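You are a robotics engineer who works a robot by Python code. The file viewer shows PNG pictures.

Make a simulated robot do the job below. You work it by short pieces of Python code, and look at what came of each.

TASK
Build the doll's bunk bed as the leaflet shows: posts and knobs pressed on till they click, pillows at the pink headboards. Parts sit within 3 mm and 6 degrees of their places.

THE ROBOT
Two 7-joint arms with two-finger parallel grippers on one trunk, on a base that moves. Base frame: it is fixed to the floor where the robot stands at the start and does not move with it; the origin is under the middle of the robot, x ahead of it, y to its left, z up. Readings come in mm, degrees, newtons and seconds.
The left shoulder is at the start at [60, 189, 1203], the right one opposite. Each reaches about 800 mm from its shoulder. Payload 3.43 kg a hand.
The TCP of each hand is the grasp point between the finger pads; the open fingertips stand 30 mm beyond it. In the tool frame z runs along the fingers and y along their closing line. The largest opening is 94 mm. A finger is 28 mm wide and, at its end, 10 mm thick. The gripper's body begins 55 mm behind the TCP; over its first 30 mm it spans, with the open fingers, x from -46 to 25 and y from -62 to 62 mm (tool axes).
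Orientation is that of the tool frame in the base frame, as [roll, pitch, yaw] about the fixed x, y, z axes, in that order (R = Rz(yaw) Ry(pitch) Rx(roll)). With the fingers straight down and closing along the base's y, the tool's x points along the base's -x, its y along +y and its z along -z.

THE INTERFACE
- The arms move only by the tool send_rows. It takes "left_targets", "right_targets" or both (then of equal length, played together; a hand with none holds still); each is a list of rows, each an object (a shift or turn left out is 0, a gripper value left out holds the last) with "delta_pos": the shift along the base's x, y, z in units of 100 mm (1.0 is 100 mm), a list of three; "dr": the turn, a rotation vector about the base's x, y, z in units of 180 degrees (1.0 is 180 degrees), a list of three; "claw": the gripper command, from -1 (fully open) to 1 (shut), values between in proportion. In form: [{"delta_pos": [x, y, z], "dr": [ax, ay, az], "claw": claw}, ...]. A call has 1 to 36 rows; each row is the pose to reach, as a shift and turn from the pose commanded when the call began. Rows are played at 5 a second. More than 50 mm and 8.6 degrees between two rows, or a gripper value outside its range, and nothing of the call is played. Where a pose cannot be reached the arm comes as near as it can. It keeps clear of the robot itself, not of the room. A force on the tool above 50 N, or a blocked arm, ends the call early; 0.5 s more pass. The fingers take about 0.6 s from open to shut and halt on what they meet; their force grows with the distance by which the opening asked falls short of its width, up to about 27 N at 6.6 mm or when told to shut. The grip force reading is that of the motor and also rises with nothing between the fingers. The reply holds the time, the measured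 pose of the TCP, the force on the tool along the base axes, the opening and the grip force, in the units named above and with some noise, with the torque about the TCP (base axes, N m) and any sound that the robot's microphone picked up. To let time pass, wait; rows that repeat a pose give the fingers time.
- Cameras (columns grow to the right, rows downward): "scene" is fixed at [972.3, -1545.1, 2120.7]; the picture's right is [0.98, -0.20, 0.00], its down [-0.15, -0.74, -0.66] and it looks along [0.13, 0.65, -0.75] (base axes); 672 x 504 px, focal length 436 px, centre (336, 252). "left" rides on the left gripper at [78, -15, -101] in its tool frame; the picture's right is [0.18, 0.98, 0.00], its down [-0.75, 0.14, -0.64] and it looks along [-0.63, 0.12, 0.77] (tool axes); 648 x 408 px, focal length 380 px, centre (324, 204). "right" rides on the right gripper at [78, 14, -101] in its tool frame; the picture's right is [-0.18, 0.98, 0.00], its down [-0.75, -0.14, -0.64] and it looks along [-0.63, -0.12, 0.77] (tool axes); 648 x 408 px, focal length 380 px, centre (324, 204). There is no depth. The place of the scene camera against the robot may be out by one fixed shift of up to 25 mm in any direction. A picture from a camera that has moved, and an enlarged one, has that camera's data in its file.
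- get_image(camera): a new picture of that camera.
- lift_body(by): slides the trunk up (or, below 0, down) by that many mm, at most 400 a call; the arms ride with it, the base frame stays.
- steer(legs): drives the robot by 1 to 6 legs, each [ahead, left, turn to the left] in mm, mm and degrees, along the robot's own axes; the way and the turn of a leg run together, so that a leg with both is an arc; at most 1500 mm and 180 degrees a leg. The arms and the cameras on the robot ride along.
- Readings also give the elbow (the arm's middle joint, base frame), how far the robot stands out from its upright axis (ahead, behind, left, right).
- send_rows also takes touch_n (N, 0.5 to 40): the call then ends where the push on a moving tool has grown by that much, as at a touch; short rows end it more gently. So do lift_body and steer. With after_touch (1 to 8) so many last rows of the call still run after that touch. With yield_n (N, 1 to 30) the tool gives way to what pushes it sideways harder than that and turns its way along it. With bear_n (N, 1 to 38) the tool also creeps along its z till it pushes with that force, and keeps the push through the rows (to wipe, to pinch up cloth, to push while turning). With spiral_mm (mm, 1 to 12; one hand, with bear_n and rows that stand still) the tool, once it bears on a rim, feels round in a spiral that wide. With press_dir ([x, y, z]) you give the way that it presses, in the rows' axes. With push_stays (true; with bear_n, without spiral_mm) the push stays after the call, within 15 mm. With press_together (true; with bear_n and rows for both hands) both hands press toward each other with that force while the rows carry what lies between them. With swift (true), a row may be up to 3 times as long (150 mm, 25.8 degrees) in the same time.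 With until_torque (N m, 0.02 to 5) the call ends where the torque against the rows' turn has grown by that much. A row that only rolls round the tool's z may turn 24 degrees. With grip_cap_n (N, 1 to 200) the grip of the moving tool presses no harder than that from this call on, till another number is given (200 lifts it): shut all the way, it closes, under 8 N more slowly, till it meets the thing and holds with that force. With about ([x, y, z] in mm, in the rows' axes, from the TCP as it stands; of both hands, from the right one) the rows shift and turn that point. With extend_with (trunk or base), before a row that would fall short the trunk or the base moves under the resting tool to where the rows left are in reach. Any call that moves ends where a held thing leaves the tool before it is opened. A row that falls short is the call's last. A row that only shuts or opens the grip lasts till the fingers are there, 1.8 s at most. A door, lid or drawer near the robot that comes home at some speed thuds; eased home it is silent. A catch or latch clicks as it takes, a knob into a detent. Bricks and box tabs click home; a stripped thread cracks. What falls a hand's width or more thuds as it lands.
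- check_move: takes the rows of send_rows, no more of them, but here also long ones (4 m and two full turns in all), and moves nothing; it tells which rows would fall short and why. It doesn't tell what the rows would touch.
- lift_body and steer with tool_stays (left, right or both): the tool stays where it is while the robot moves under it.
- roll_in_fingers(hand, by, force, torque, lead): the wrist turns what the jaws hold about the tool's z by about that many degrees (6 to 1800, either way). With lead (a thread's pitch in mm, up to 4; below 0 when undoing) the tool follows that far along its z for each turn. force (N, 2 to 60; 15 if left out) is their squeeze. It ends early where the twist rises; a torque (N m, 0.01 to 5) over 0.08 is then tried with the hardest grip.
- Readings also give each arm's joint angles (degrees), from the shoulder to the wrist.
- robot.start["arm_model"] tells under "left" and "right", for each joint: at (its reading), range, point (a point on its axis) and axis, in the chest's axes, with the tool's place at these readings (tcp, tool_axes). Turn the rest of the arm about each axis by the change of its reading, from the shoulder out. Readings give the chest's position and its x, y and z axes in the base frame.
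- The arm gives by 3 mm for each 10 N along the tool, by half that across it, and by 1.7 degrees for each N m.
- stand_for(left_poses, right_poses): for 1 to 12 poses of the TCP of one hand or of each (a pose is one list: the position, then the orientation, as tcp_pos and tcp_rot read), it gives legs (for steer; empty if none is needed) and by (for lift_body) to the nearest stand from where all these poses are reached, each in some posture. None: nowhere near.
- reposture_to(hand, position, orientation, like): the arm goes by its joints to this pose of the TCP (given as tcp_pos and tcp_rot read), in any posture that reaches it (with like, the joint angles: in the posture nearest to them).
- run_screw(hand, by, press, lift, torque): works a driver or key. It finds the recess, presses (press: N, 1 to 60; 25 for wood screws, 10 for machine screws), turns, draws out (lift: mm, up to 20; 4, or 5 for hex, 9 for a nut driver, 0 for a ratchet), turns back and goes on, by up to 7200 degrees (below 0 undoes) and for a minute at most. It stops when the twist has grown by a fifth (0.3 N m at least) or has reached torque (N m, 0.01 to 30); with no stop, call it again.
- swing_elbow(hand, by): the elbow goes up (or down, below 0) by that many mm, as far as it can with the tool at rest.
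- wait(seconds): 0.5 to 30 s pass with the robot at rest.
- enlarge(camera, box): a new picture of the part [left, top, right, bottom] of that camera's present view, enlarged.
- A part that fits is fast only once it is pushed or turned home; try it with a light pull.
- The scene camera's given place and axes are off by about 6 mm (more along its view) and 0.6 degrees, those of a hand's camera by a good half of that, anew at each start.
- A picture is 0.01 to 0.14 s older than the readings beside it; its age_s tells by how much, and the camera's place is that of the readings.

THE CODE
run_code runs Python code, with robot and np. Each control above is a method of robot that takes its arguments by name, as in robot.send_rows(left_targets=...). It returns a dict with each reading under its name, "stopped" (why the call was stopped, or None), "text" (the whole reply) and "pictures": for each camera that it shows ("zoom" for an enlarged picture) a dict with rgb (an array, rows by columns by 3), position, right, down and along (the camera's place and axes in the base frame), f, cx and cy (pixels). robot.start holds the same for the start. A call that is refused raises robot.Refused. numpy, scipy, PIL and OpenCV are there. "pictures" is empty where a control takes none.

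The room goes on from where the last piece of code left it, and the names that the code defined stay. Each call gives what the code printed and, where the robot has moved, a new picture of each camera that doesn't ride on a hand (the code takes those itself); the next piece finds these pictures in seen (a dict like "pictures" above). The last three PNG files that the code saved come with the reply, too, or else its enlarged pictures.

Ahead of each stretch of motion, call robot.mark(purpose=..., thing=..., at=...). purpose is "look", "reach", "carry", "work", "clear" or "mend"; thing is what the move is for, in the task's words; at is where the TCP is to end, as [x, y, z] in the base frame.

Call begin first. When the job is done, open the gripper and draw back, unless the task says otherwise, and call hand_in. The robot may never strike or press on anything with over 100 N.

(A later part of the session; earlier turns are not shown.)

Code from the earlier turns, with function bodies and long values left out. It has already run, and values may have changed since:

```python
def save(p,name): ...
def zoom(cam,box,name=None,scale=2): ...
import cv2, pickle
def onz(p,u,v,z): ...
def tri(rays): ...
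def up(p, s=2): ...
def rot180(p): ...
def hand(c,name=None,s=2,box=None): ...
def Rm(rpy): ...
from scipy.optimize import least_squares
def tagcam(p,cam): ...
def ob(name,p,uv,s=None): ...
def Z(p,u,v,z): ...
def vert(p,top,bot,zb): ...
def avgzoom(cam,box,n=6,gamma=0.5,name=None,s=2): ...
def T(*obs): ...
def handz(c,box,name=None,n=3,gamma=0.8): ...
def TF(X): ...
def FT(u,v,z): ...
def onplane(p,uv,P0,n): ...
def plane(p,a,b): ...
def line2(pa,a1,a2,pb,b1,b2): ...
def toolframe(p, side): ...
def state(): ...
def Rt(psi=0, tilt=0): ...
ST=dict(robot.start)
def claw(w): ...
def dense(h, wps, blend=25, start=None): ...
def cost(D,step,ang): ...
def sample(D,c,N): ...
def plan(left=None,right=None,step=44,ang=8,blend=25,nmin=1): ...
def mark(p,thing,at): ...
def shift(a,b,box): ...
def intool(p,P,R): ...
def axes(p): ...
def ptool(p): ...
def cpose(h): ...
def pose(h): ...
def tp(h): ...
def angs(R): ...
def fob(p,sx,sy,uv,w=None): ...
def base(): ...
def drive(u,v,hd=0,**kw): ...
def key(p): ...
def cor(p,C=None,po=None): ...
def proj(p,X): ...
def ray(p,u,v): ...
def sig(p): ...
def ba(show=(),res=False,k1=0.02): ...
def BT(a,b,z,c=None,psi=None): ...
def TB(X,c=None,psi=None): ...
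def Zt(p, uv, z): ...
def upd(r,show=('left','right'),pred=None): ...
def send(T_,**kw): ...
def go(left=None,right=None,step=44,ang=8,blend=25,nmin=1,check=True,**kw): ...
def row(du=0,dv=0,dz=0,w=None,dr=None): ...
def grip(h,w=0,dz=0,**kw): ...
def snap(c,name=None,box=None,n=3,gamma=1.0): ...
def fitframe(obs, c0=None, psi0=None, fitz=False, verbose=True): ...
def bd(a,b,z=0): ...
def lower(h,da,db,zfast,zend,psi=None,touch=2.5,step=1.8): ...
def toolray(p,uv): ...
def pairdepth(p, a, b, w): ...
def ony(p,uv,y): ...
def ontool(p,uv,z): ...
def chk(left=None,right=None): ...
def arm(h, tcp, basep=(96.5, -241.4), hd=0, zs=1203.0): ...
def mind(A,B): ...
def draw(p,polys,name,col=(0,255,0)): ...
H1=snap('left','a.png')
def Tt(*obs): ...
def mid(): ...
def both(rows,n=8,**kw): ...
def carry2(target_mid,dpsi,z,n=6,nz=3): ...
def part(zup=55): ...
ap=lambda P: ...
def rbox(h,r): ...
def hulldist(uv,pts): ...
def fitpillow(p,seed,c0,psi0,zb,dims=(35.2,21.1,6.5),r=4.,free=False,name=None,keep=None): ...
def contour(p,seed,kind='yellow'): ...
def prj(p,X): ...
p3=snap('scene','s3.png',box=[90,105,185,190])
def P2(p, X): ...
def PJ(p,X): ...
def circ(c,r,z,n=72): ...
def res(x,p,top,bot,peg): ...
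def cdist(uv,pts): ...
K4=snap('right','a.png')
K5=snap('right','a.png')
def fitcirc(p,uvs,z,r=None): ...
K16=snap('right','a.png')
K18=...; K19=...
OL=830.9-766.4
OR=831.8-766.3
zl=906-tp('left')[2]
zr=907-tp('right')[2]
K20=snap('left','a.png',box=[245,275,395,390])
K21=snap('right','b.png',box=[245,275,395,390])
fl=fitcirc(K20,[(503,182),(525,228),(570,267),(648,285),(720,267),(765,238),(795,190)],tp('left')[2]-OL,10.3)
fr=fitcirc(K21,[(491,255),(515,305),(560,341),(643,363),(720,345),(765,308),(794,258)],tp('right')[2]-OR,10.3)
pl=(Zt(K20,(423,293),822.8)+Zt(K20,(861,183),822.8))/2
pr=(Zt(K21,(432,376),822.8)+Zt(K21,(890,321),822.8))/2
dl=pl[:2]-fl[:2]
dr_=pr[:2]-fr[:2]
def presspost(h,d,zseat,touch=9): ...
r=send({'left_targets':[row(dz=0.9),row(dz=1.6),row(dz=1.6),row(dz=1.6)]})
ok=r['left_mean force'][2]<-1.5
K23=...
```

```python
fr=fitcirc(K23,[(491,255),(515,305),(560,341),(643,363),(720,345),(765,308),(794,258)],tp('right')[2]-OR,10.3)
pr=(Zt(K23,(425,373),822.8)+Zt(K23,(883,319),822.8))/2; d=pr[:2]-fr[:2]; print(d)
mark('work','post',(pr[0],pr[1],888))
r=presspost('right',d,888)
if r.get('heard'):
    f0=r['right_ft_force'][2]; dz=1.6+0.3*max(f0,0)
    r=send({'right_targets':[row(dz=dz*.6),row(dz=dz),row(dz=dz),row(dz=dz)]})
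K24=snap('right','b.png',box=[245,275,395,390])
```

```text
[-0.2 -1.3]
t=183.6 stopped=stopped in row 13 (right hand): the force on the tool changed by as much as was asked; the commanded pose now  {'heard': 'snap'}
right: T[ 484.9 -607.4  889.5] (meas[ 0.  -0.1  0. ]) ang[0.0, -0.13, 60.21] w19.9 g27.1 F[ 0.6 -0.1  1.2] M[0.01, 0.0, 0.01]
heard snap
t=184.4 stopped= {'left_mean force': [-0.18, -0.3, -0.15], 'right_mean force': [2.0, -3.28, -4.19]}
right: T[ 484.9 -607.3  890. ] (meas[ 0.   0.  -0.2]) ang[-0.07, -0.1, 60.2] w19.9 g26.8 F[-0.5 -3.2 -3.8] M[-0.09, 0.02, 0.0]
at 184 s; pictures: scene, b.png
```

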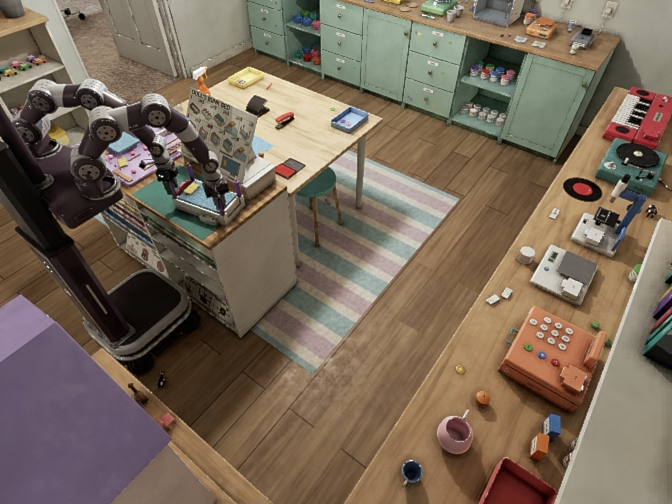

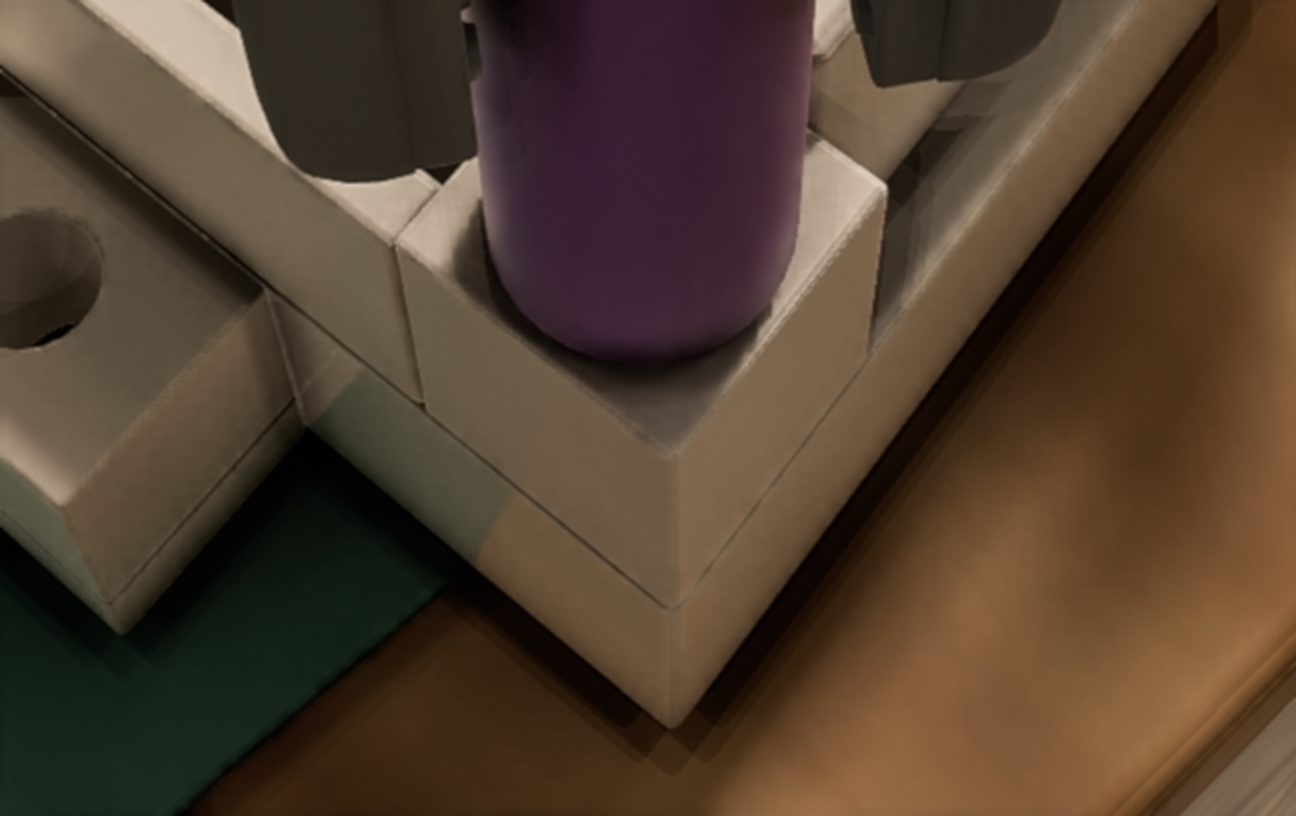

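```python
def fitball(p,seed,z=None,r=None,show=False):
    c=contour(p,seed,'pink'); c=np.array(c,float).reshape(-1,2)
    q=cor(p); pos=np.array(q['position'])
    D=np.array([np.array(q['along'])+(u_-q['cx'])/q['f']*np.array(q['right'])+(v_-q['cy'])/q['f']*np.array(q['down']) for u_,v_ in c]); D/=np.linalg.norm(D,axis=1)[:,None]
    d0=D.mean(0); d0/=np.linalg.norm(d0)
    def f(x):
        d=d0+x[0]*np.array(q['right'])+x[1]*np.array(q['down']); d/=np.linalg.norm(d)
        return (np.arccos(np.clip(D@d,-1,1))-x[2])*q['f']
    s=least_squares(f,[0,0,0.05],loss='soft_l1',f_scale=0.7)
    d=d0+s.x[0]*np.array(q['right'])+s.x[1]*np.array(q['down']); d/=np.linalg.norm(d)
    if r is None: t=(z-pos[2])/d[2]; r_=t*np.sin(s.x[2])
    else: t=r/np.sin(s.x[2]); r_=r
    return TF(pos+t*d),r_,np.median(np.abs(s.fun)),pos,d
o1=fitball(K4,(882,663),z=773.8); o2=fitball(K5,(856,715),z=773.8); o3=fitball(H1,(856,765),z=773.8)
for o_ in (o1,o2,o3): print(o_[:3])
def tri2(os_):
    A_=np.zeros((3,3)); b_=np.zeros(3)
    for o_ in os_:
        M_=np.eye(3)-np.outer(o_[4],o_[4]); A_+=M_; b_+=M_@o_[3]
    return TF(np.linalg.solve(A_,b_))
print(tri2([o1,o2,o3]))
print('pin',Zt(K4,(783,724),777),Zt(K5,(767,773),777),Tt((K4,(783,724)),(K5,(767,773))),Zt(K16,(787,745),777))
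print('pins scene',[Zt(p3,uv,777).round(1) for uv in [(350,678),(405,714),(462,748)]], fitball(p3,(352,616),z=773.8)[:3])
for s_ in [(766,515),(612,573),(627,789)]: print(fitball(p3,s_,z=773.8)[:3])
```

```text
(array([458.5, 200.8, 773.8]), np.float64(14.46474179256564), np.float64(6.620982016274342))
(array([459.4, 200.1, 773.8]), np.float64(14.120462040301057), np.float64(7.098342082135189))
(array([463.7, 198.5, 773.8]), np.float64(12.804894324923625), np.float64(0.6953622730831392))
[460.7 199.9 773.6]
pin [436.  204.2 777. ] [436.9 203.9 777. ] (array([439.6, 205.2, 766.6]), [0.3, 0.3]) [435.7 248.8 777. ]
pins scene [array([436.5, 159.5, 777. ]), array([435.6, 119.6, 777. ]), array([436. ,  80.8, 777. ])] (array([462.9, 197.4, 773.8]), np.float64(11.57876367288745), np.float64(0.9747627498568764))
(array([614.1, 116.8, 773.8]), np.float64(11.083913799009837), np.float64(0.6749229492381876))
(array([547.6, 134.6, 773.8]), np.float64(11.582653405557549), np.float64(0.8084203005858926))
(array([460.7,   4.9, 773.8]), np.float64(11.387489188809523), np.float64(0.5415795263367582))
at 184 s; pictures: none, as the robot has not moved
```

```python
def ballpts(p,c,z=None,r=None):
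    q=cor(p); pos=np.array(q['position'])
    D=np.array([np.array(q['along'])+(u_-q['cx'])/q['f']*np.array(q['right'])+(v_-q['cy'])/q['f']*np.array(q['down']) for u_,v_ in c]); D/=np.linalg.norm(D,axis=1)[:,None]
    d0=D.mean(0); d0/=np.linalg.norm(d0)
    def f(x):
        d=d0+x[0]*np.array(q['right'])+x[1]*np.array(q['down']); d/=np.linalg.norm(d)
        return (np.arccos(np.clip(D@d,-1,1))-x[2])*q['f']
    s=least_squares(f,[0,0,0.05],loss='soft_l1',f_scale=0.7)
    d=d0+s.x[0]*np.array(q['right'])+s.x[1]*np.array(q['down']); d/=np.linalg.norm(d)
    if r is None: t=(z-pos[2])/d[2]; r_=t*np.sin(s.x[2])
    else: t=r/np.sin(s.x[2]); r_=r
    return TF(pos+t*d),r_,np.median(np.abs(s.fun)),pos,d
def balledge(p,c,r0,n=48,band=0.22):
    im=p['rgb'].astype(np.float32); g=(im[...,0]-im[...,2])/(im.sum(2)+30)
    g=cv2.GaussianBlur(g,(0,0),max(1,r0/60)); out=[]
    from scipy.ndimage import map_coordinates
    for t in np.linspace(0,2*np.pi,n,endpoint=False):
        rr=np.linspace(r0*(1-band),r0*(1+band),81); xs=c[0]+rr*np.cos(t); ys=c[1]+rr*np.sin(t)
        if xs.min()<0 or ys.min()<0 or xs.max()>g.shape[1]-1 or ys.max()>g.shape[0]-1: continue
        v=map_coordinates(g,[ys,xs],order=1); dv=-np.gradient(v); i=dv.argmax(); out.append((xs[i],ys[i]))
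    return np.array(out)
o1=ballpts(K4,balledge(K4,(882,663),58),z=773.8); o2=ballpts(K5,balledge(K5,(856,716),53),z=773.8); o3=ballpts(H1,balledge(H1,(856,766),40),z=773.8)
for o_ in (o1,o2,o3): print(o_[:3])
print(tri2([o1,o2,o3]))
S6=snap('scene','a.png',box=[95,100,185,168])
```

```text
(array([462.8, 199.6, 773.8]), np.float64(11.93249409353071), np.float64(1.5680348202949088))
(array([463.1, 199.6, 773.8]), np.float64(12.058787068748623), np.float64(2.508918690523202))
(array([464.4, 198.8, 773.8]), np.float64(12.75294002084086), np.float64(0.34015848662916937))
[463.4 199.4 774. ]
at 184 s; pictures: a.png
```

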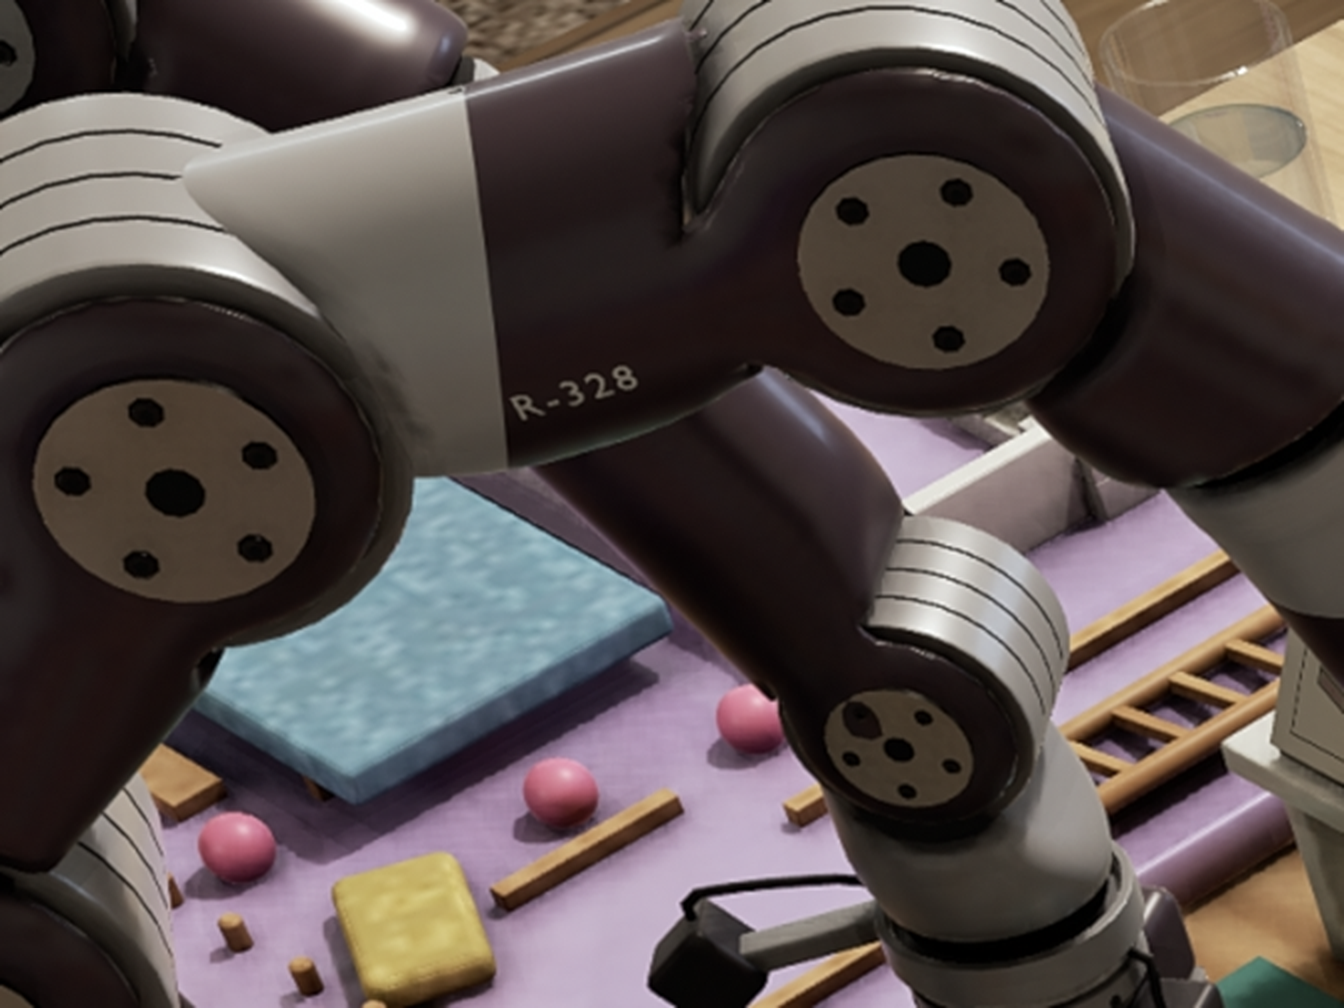

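```python
mark('clear','post',(485,-607,965))
send({'right_targets':[row(dz=-0.8,w=28),row(dz=-0.8,w=40)]})
t=tp('right'); tl=tp('left'); DV=-25-base()[0][1]
mark('reach','knob',(463.2,199.3,850))
go(right=[((t[0],t[1],964),Rt(60),40),((476,-300,964),Rt(35),40),((463.2,199.3-DV,850),Rt(11.5),40)],
   left=[((tl[0],tl[1],964),Rt(-60),40),((450,-270,964),Rt(-62),40),((600,420-DV,900),Rt(-90),40)],blend=15)
if not ST['stopped']:
    drive(92,-25,0)
    K25=snap('right','a.png'); K26=snap('left','b.png'); KS6=snap('scene','c.png',box=[168,160,258,228])
```

```text
t=185.8 stopped= 
right: T[ 484.9 -607.4  888.1] (meas[-0.1 -0.  -0.2]) ang[0.15, -0.13, 60.25] w39.8 g0.1 F[0.5 0.5 0.7] M[0.04, -0.03, 0.01]
t=190.8 stopped= 
left: T[601.5 226.7 902.7] (meas[ 0.  -0.   0.1]) ang[0.04, -0.06, -90.17] w39.7 g0.0 F[ 0.7 -0.5  0.1] M[-0.02, 0.03, 0.03]
right: T[463.1   5.7 849.2] (meas[-0. -0. -0.]) ang[-0.36, 0.07, 11.31] w39.8 g0.0 F[-0.2 -0.5 -0.5] M[-0.01, 0.01, -0.01]
t=193.1 stopped= 
left: T[607.5 405.5 902.4] (meas[0. 0. 0.]) ang[0.1, -0.13, -90.92] w39.7 g0.1 F[-0.4  0.1  1.4] M[-0.04, 0.01, -0.02]
right: T[466.1 186.3 850.1] (meas[0. 0. 0.]) ang[-0.28, 0.08, 10.65] w39.8 g0.0 F[-0.4 -0.3  0.2] M[0.04, 0.0, -0.01]
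base (array([ 93.8, -27.7]), np.float64(-0.6036546289460971)) [85.1, 38.8, 41.8]
at 193 s; pictures: scene, a.png, b.png, c.png
```

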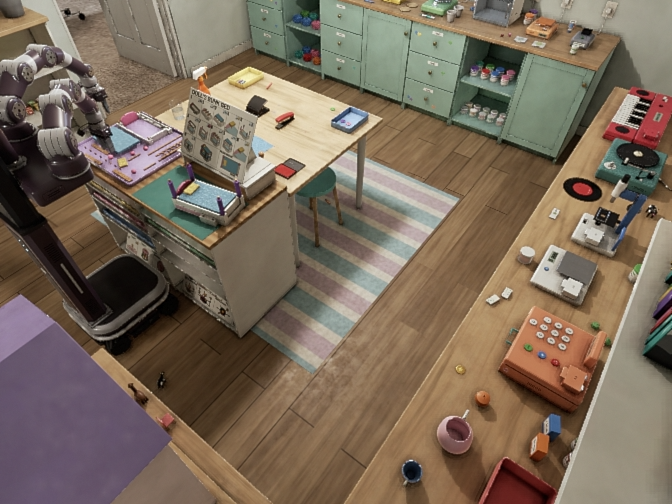

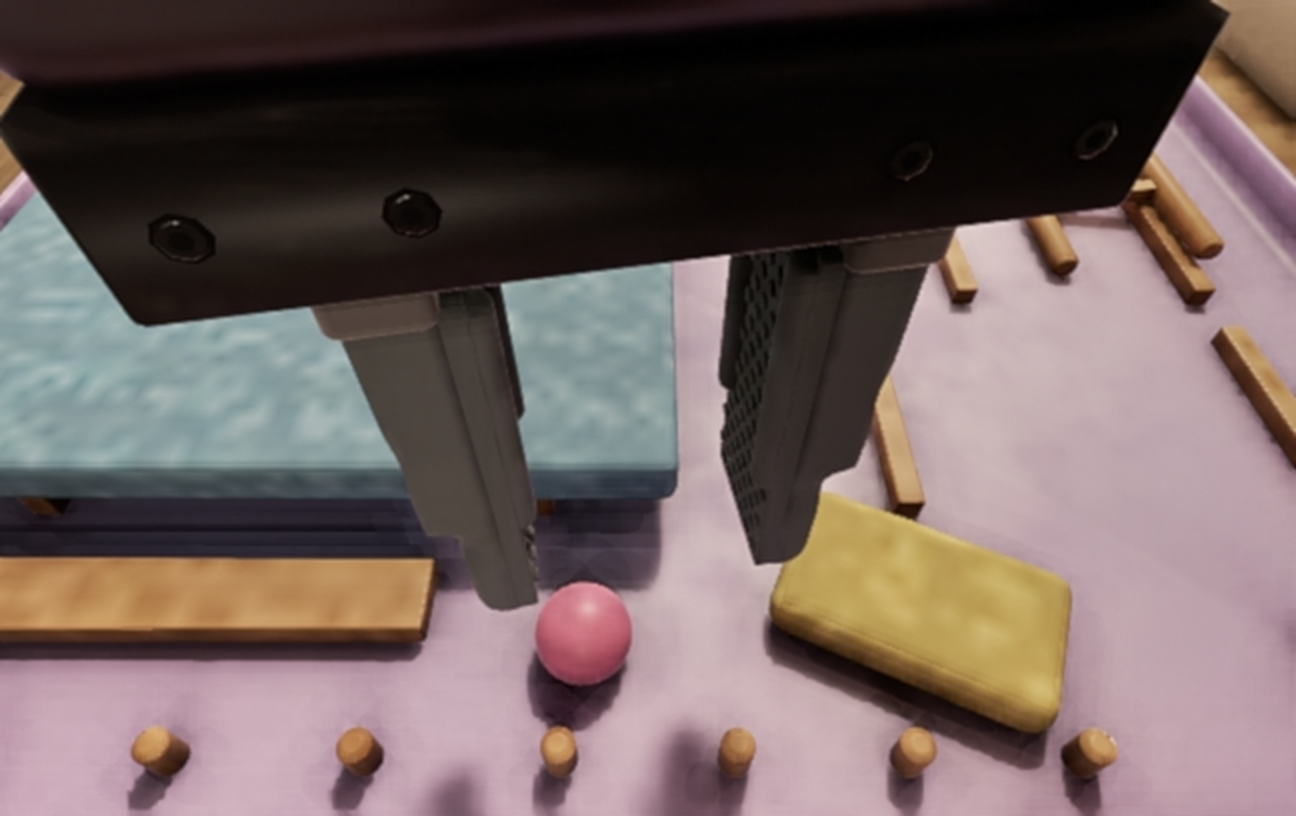

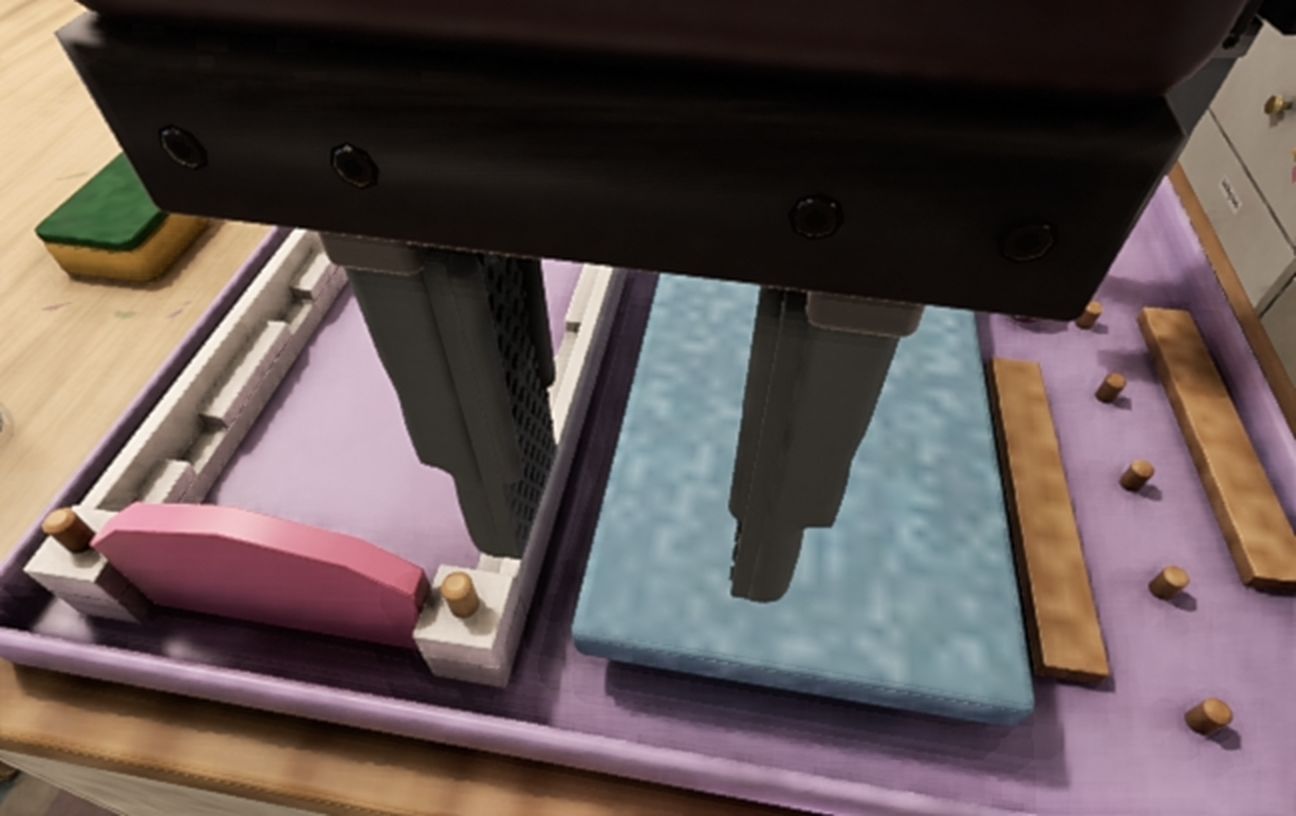

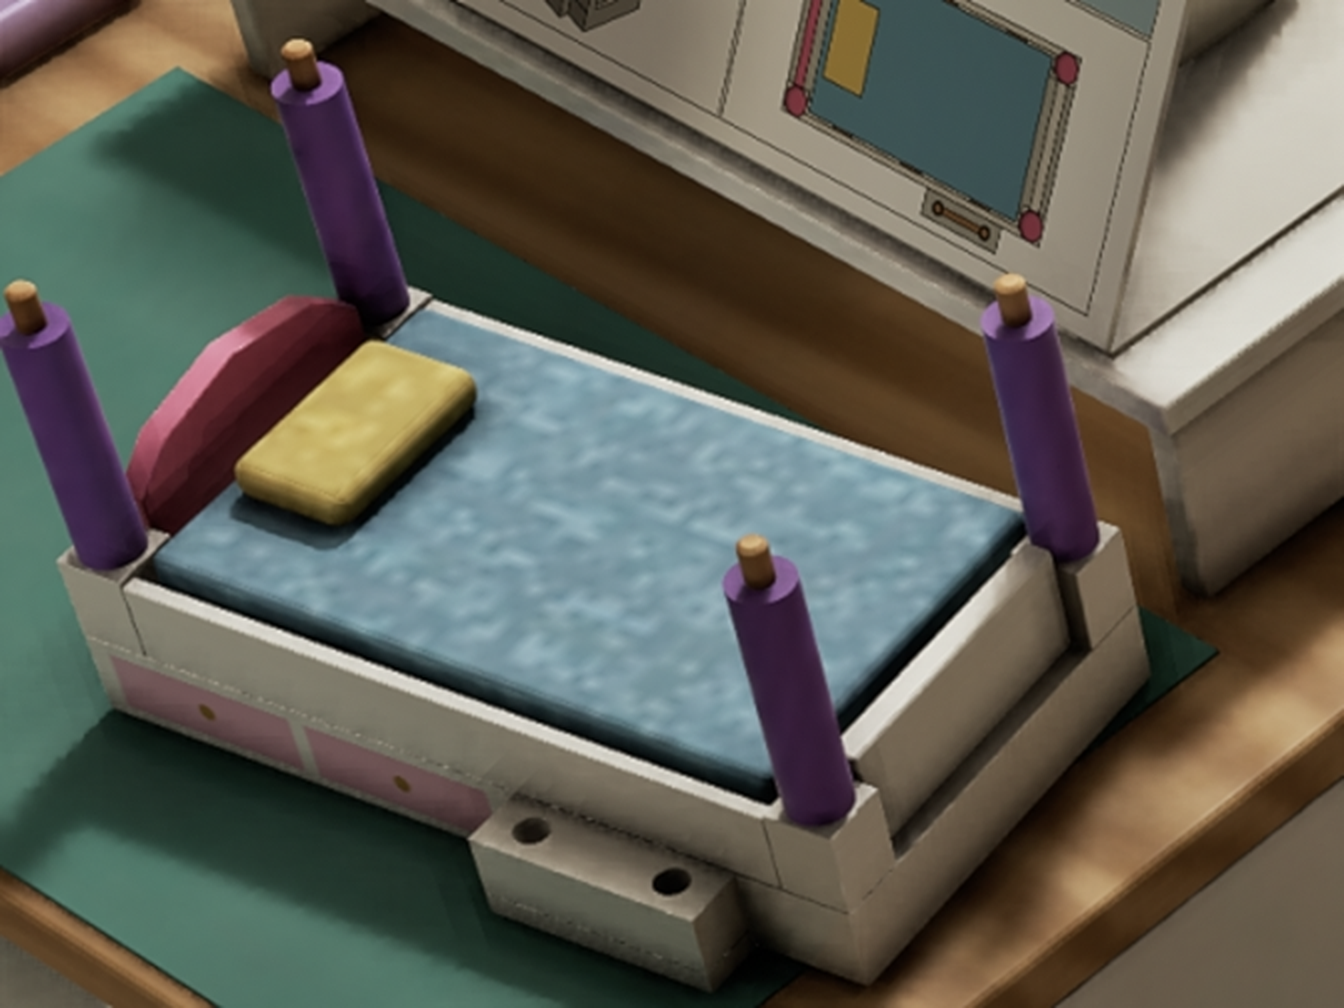

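```python
K25z=snap('right','a.png',box=[240,280,345,355])
K27=snap('scene','b.png',box=[112,104,182,157])
```

```text
at 193 s; pictures: a.png, b.png
```

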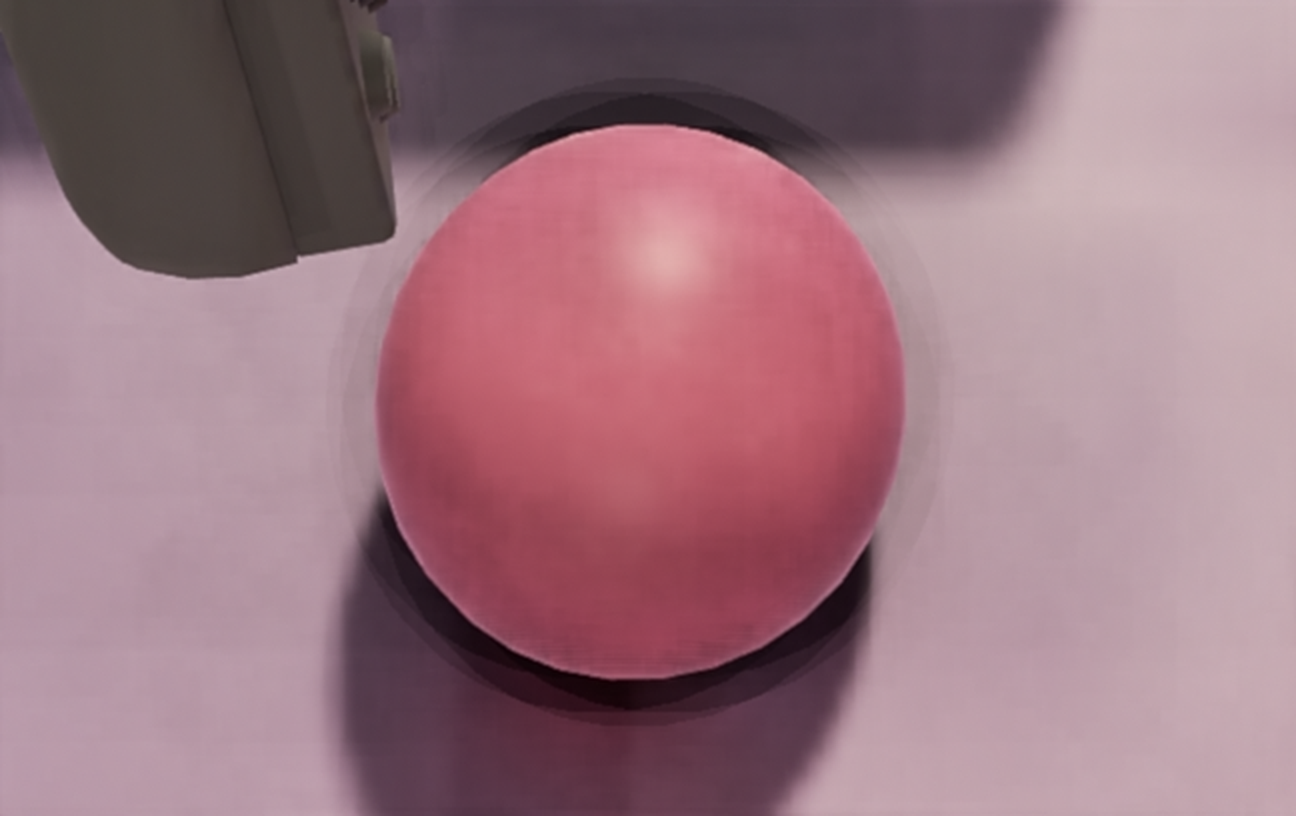

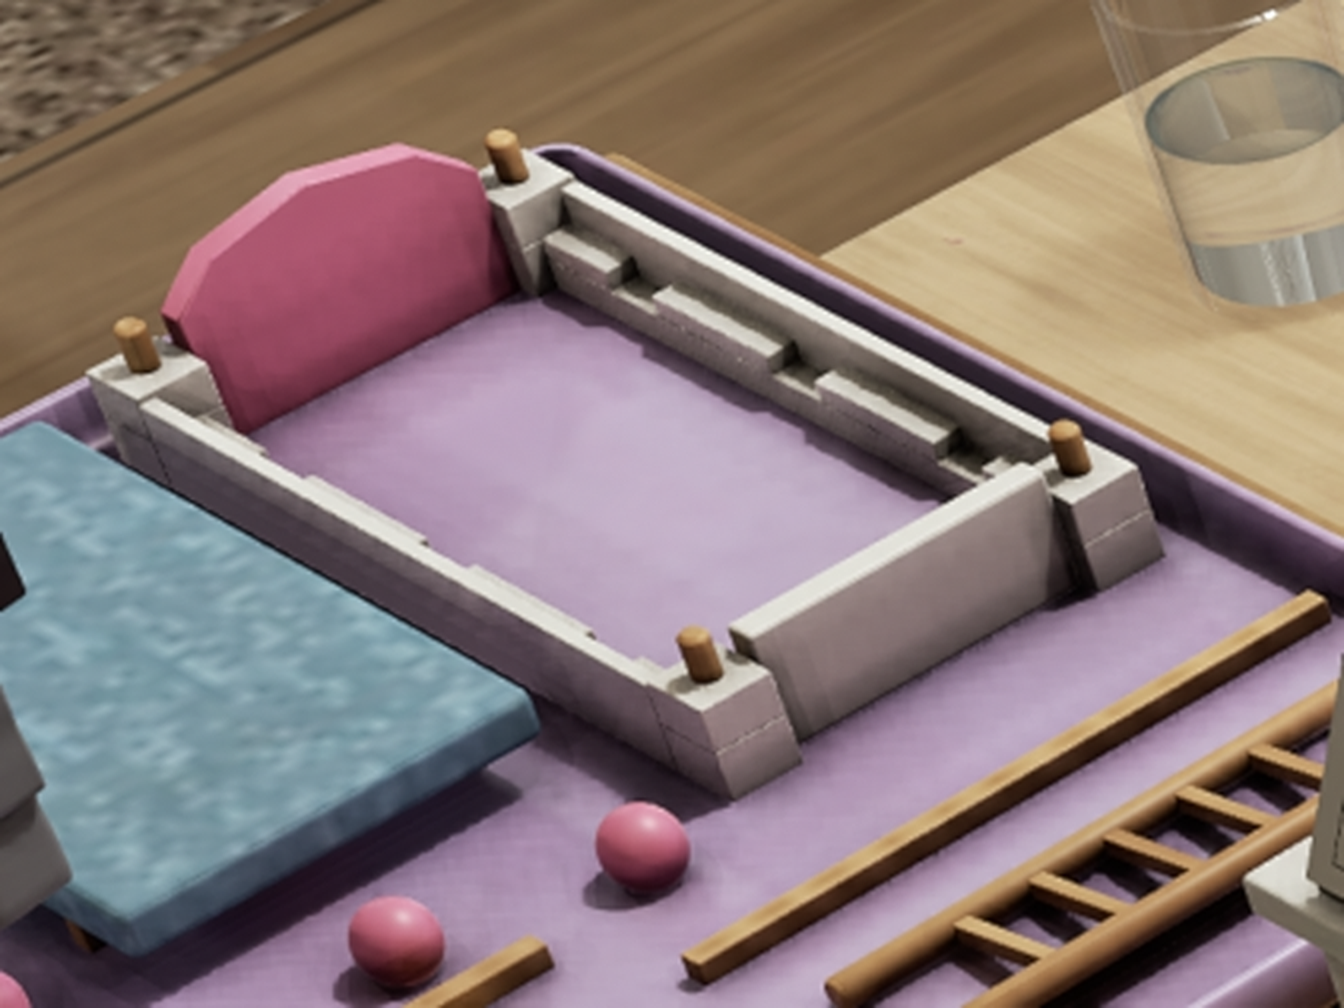

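```python
o4=ballpts(K25z,balledge(K25z,(640,401),270,band=.1),z=773.8); print(o4[:3])
print(tri2([o1,o2,o3,o4]), tri2([o1,o4]),tri2([o4,fitball(p3,(352,616),z=773.8)]))
for z_ in (774,776,778): print(z_,ballpts(K25z,balledge(K25z,(640,401),270,band=.1),z=z_)[:2])
cF,pF=fitframe([(K27,(-62.8,127.7,808.7),(130,326)),(K27,(62.8,127.7,808.7),(501,137)),(K27,(62.8,-127.7,808.7),(1065,428)),(K27,(-62.8,-127.7,808.7),(693,636))],c0=(725,268),psi0=0)
cF2,pF2=fitframe([(K26,(-62.8,127.7,808.7),(455,586)),(K26,(62.8,127.7,808.7),(59,521))],c0=(725,268),psi0=0)
print([Zt(K26,uv,794.7).round(1) for uv in [(500,652),(414,640),(517,573),(613,268),(24,570)]])
print(Tt((K27,(130,326)),(K26,(455,586))),Tt((K27,(501,137)),(K26,(59,521))))
```

```text
(array([463.3, 199.3, 773.8]), np.float64(11.761188555683782), np.float64(1.1909122873358877))
[463.4 199.3 773.8] [466.2 200.  767.1] [463.8 199.4 772.5]
774 (array([463.2, 199.3, 774. ]), np.float64(11.747920959304311))
776 (array([462.4, 199.1, 776. ]), np.float64(11.615244995509627))
778 (array([461.5, 198.9, 778. ]), np.float64(11.482569031714942))
frame [724.5 266.8] -0.07 dz 0.0 res [[0.1, 0.0], [-0.0, 0.1], [-0.1, 0.1], [0.1, -0.2]]
frame [723.8 268.6] -0.41 dz -0.09 res [[0.8, 0.2], [-0.9, -0.6]]
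[array([647.8, 408. , 794.7]), array([673.3, 408.7, 794.7]), array([649.9, 383. , 794.7]), array([649.3, 234.9, 794.7]), array([799.7, 407.3, 794.7])]
(array([662.5, 396.4, 807.9]), [0.02, 0.02]) (array([788. , 395.7, 808. ]), [0.33, 0.33])
at 193 s; pictures: none, as the robot has not moved
```

```python
mark('reach','knob',(463.3,199.3,798))
go(right=[((463.8,200.0,825),Rt(11.5),36),((463.8,200.0,798.2),Rt(11.5),36)],step=16,blend=8)
K28=snap('right','a.png',box=[220,200,420,340])
```

```text
t=194.7 stopped= 
right: T[463.2 199.9 798.6] (meas[-0.4 -0.1  0.3]) ang[-0.08, 0.25, 11.62] w36.0 g0.0 F[ 0.3  0.4 -0.1] M[0.02, -0.02, -0.01]
at 195 s; pictures: scene, a.png
```

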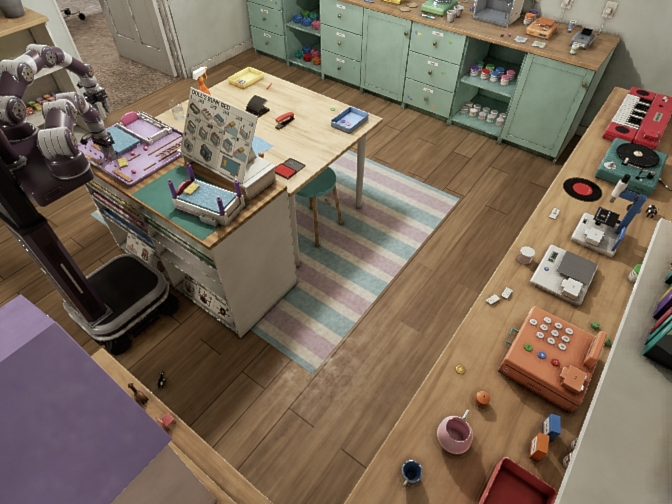

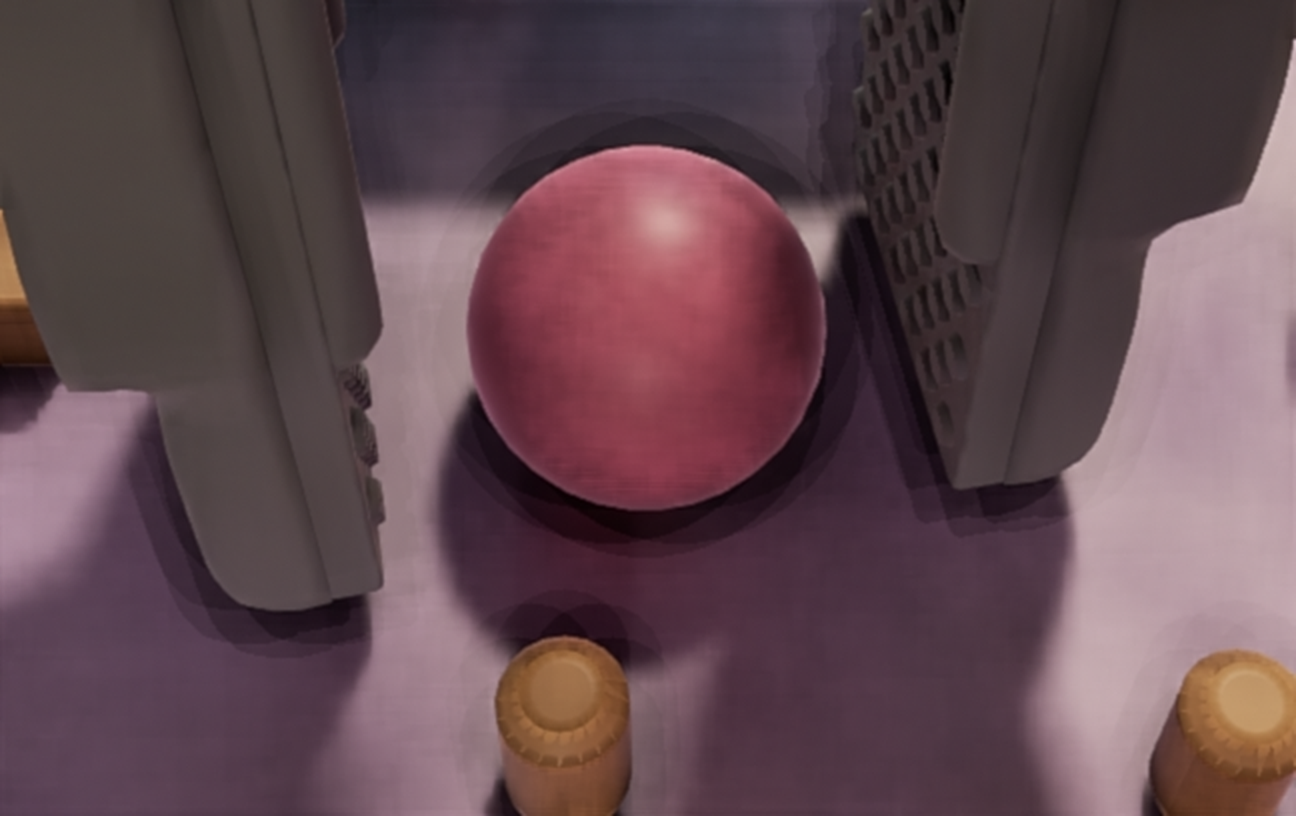

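```python
send({'right_targets':[row(w=28),row(w=22),row(w=0),row(w=0)]})
K29=snap('right','a.png',box=[220,200,420,340])
DV=-220-base()[0][1]; t=tp('right'); W_=BT(-62.8,-200,1000)
mark('reach','upper frame',(658,293,835))
go(right=[((t[0],t[1],830),Rt(11.5),0),((470,-50,960),Rt(11.5),0),((478,-250,1000),Rt(11.5),0),((W_[0],W_[1]-DV,1000),Rt(11.5),0)],
   left=[((640,340,880),Rt(-90),26),((658,293,845),Rt(-90),24),((658,293,832),Rt(-90),24)],blend=15)
K30=snap('left','b.png'); K31=snap('right','c.png',box=[220,200,420,340])
```

```text
t=196.3 stopped= {'left_mean force': [0.05, -0.03, 0.1], 'right_mean force': [0.35, -0.01, 0.17]}
right: T[463.3 200.  799. ] (meas[0.2 0.1 0.5]) ang[-0.05, 0.01, 11.64] w22.5 g26.8 F[ 1.1  0.6 -0.3] M[0.02, 0.01, 0.03]
t=201.3 stopped= 
left: T[657.1 293.3 831.6] (meas[-0.3  0.1 -0.2]) ang[-0.14, 0.04, -89.8] w24.2 g0.1 F[-0.2 -0.6 -0.3] M[0.01, 0.02, -0.02]
right: T[ 499.7 -487.6 1002.2] (meas[ 0. -0.  0.]) ang[0.01, 0.03, 11.15] w22.5 g26.7 F[ 0.1  0.3 -0.2] M[0.03, 0.02, 0.01]
at 201 s; pictures: scene, a.png, b.png, c.png
```

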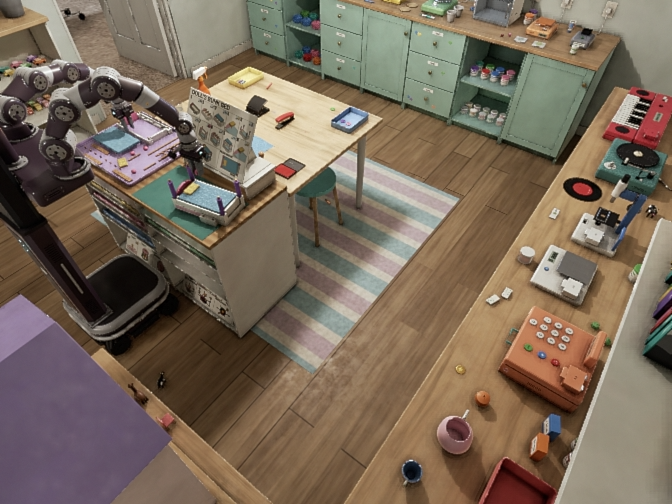

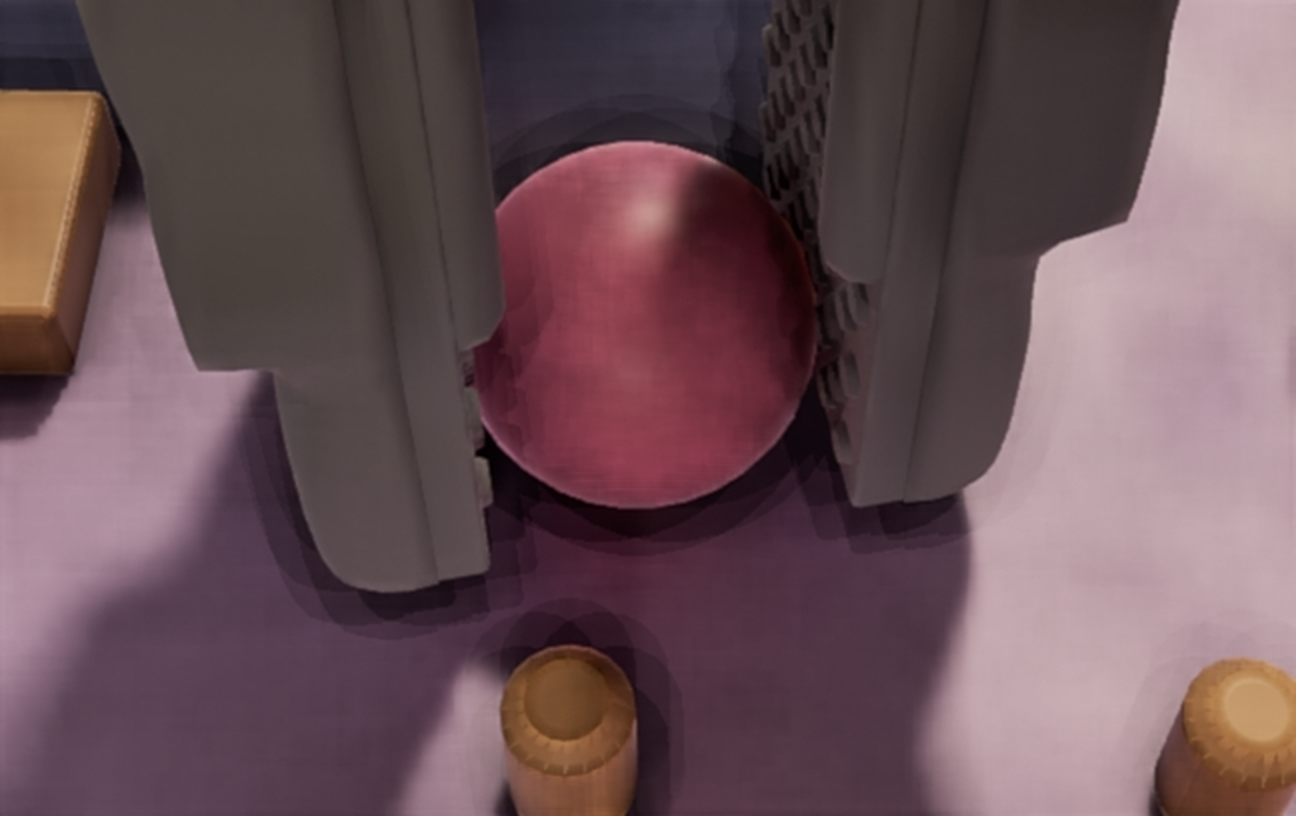

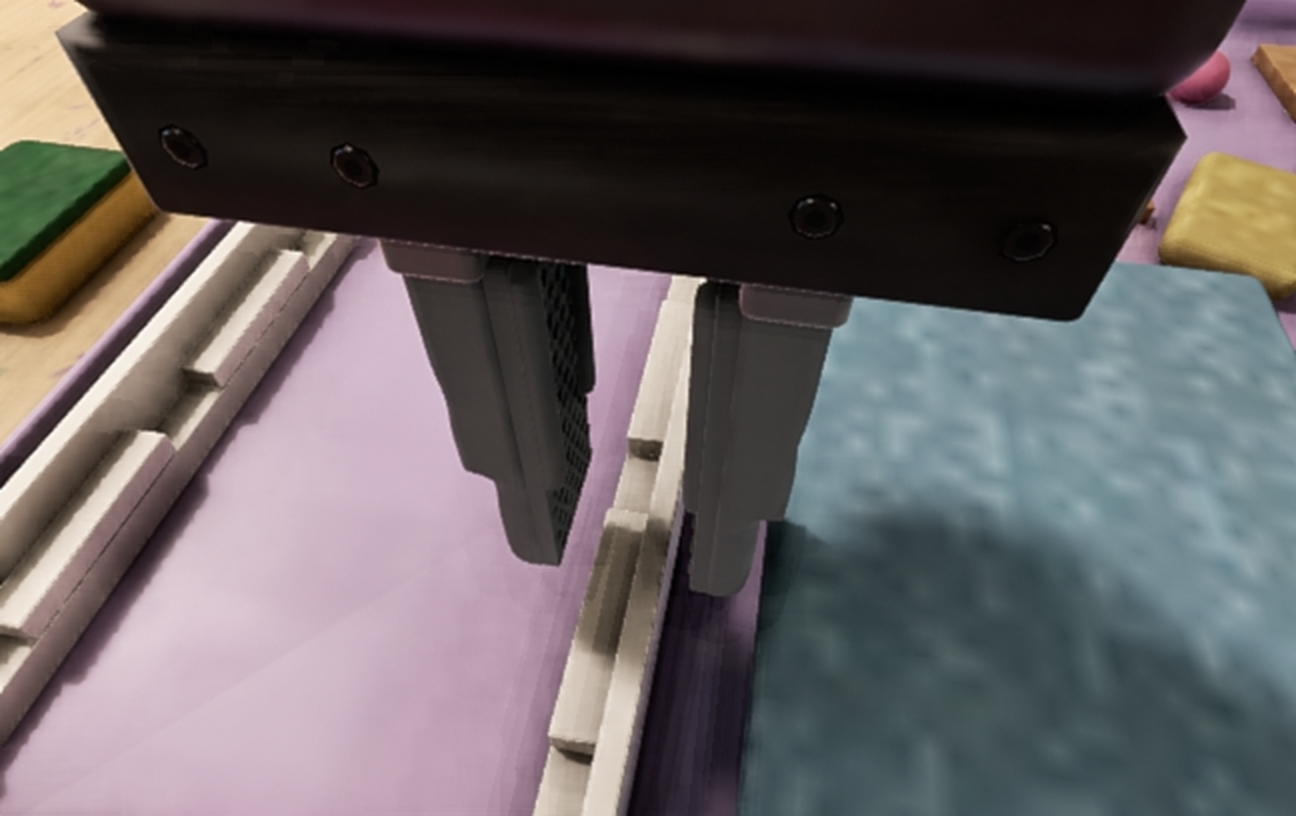

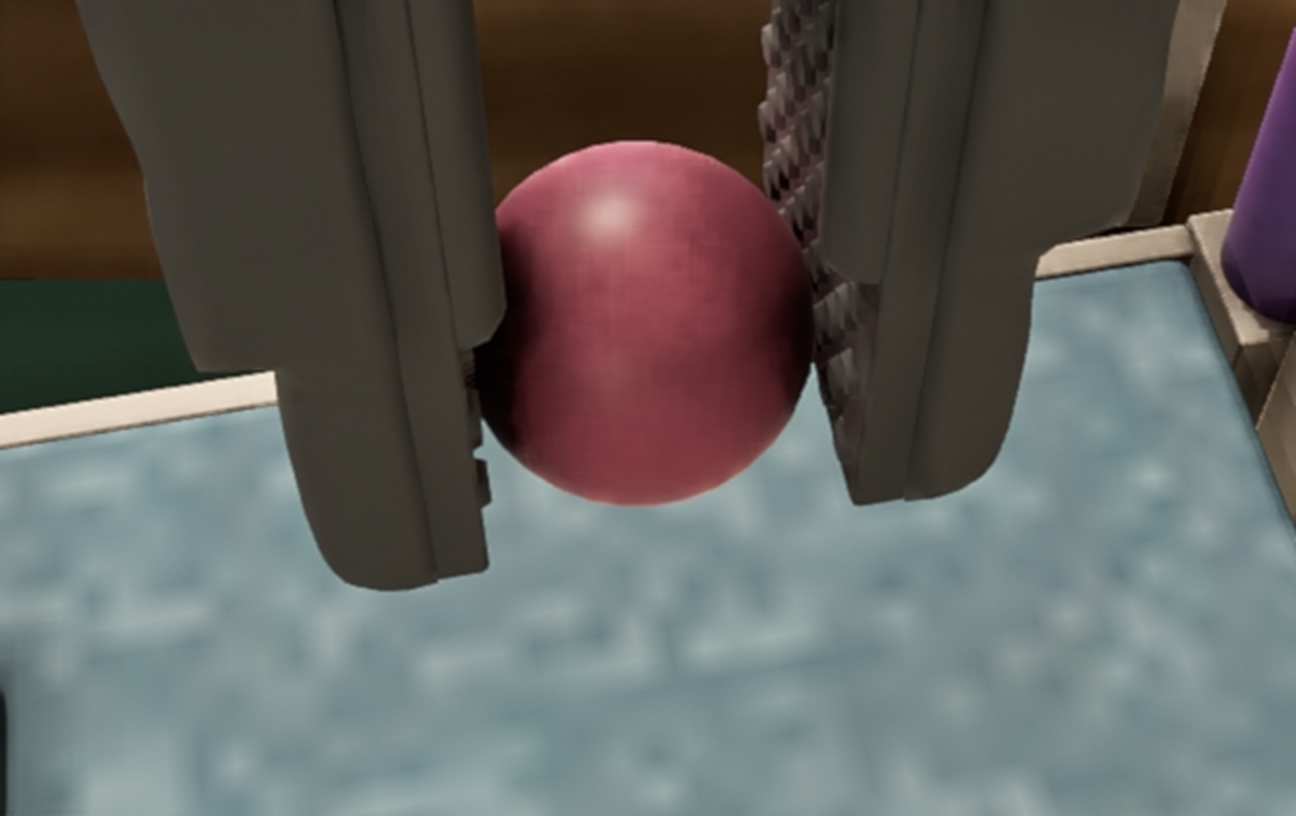

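```python
print('ledge inner',[Zt(K30,uv,781.2).round(1) for uv in [(550,738),(608,510),(628,438),(666,301)]])
print('wall outer',[Zt(K30,uv,794.7).round(1) for uv in [(615,810),(660,600)]],'wall inner',[Zt(K30,uv,794.7).round(1) for uv in [(584,810),(648,520)]])
print('mattress',[Zt(K30,uv,790).round(1) for uv in [(738,800),(764,530)]])
print('far ledge',[Zt(K30,uv,781.2).round(1) for uv in [(165,433),(213,376),(20,630),(303,252)]])
print('finger step',ontool(K30,(785,520),14),ontool(K30,(757,520),14),ontool(K30,(466,470),14),ontool(K30,(692,588),30),ontool(K30,(559,563),30))
```

```text
ledge inner [array([666.7, 332.6, 781.2]), array([667. , 279.8, 781.2]), array([666.7, 257.7, 781.2]), array([666. , 204.5, 781.2])]
wall outer [array([650.7, 345.4, 794.7]), array([649.9, 306.8, 794.7])] wall inner [array([655.7, 346.4, 794.7]), array([655.7, 289. , 794.7])]
mattress [array([630.3, 338.9, 790. ]), array([630.6, 283.9, 790. ])]
far ledge [array([783.6, 278.6, 781.2]), array([782.4, 258.2, 781.2]), array([782.5, 332.4, 781.2]), array([783.7, 203.7, 781.2])]
finger step [  5.2 -28.1  14. ] [  6.1 -23.1  14. ] [ 5.2 31.9 14. ] [ 13.3 -13.1  30. ] [12.8 13.3 30. ]
at 201 s; pictures: none, as the robot has not moved
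```

```python
mark('reach','upper frame',(659.2,294,800))
rows=[row(2.0,0.7,-2,w=20.8),row(2.0,0.7,-4,w=20.8)]+[row(2.0,0.7,-z_) for z_ in (8,12,16,20,24,28,31.6)]
send({'left_targets':rows},touch_n=3)
K32=snap('left','a.png')
```

```text
t=203.6 stopped= 
left: T[659.1 294.7 799.8] (meas[ 0.   0.7 -0.2]) ang[-0.28, 0.07, -89.78] w20.7 g0.0 F[-0.1  0.1 -0.6] M[0.01, 0.01, -0.01]
at 204 s; pictures: scene, a.png
```

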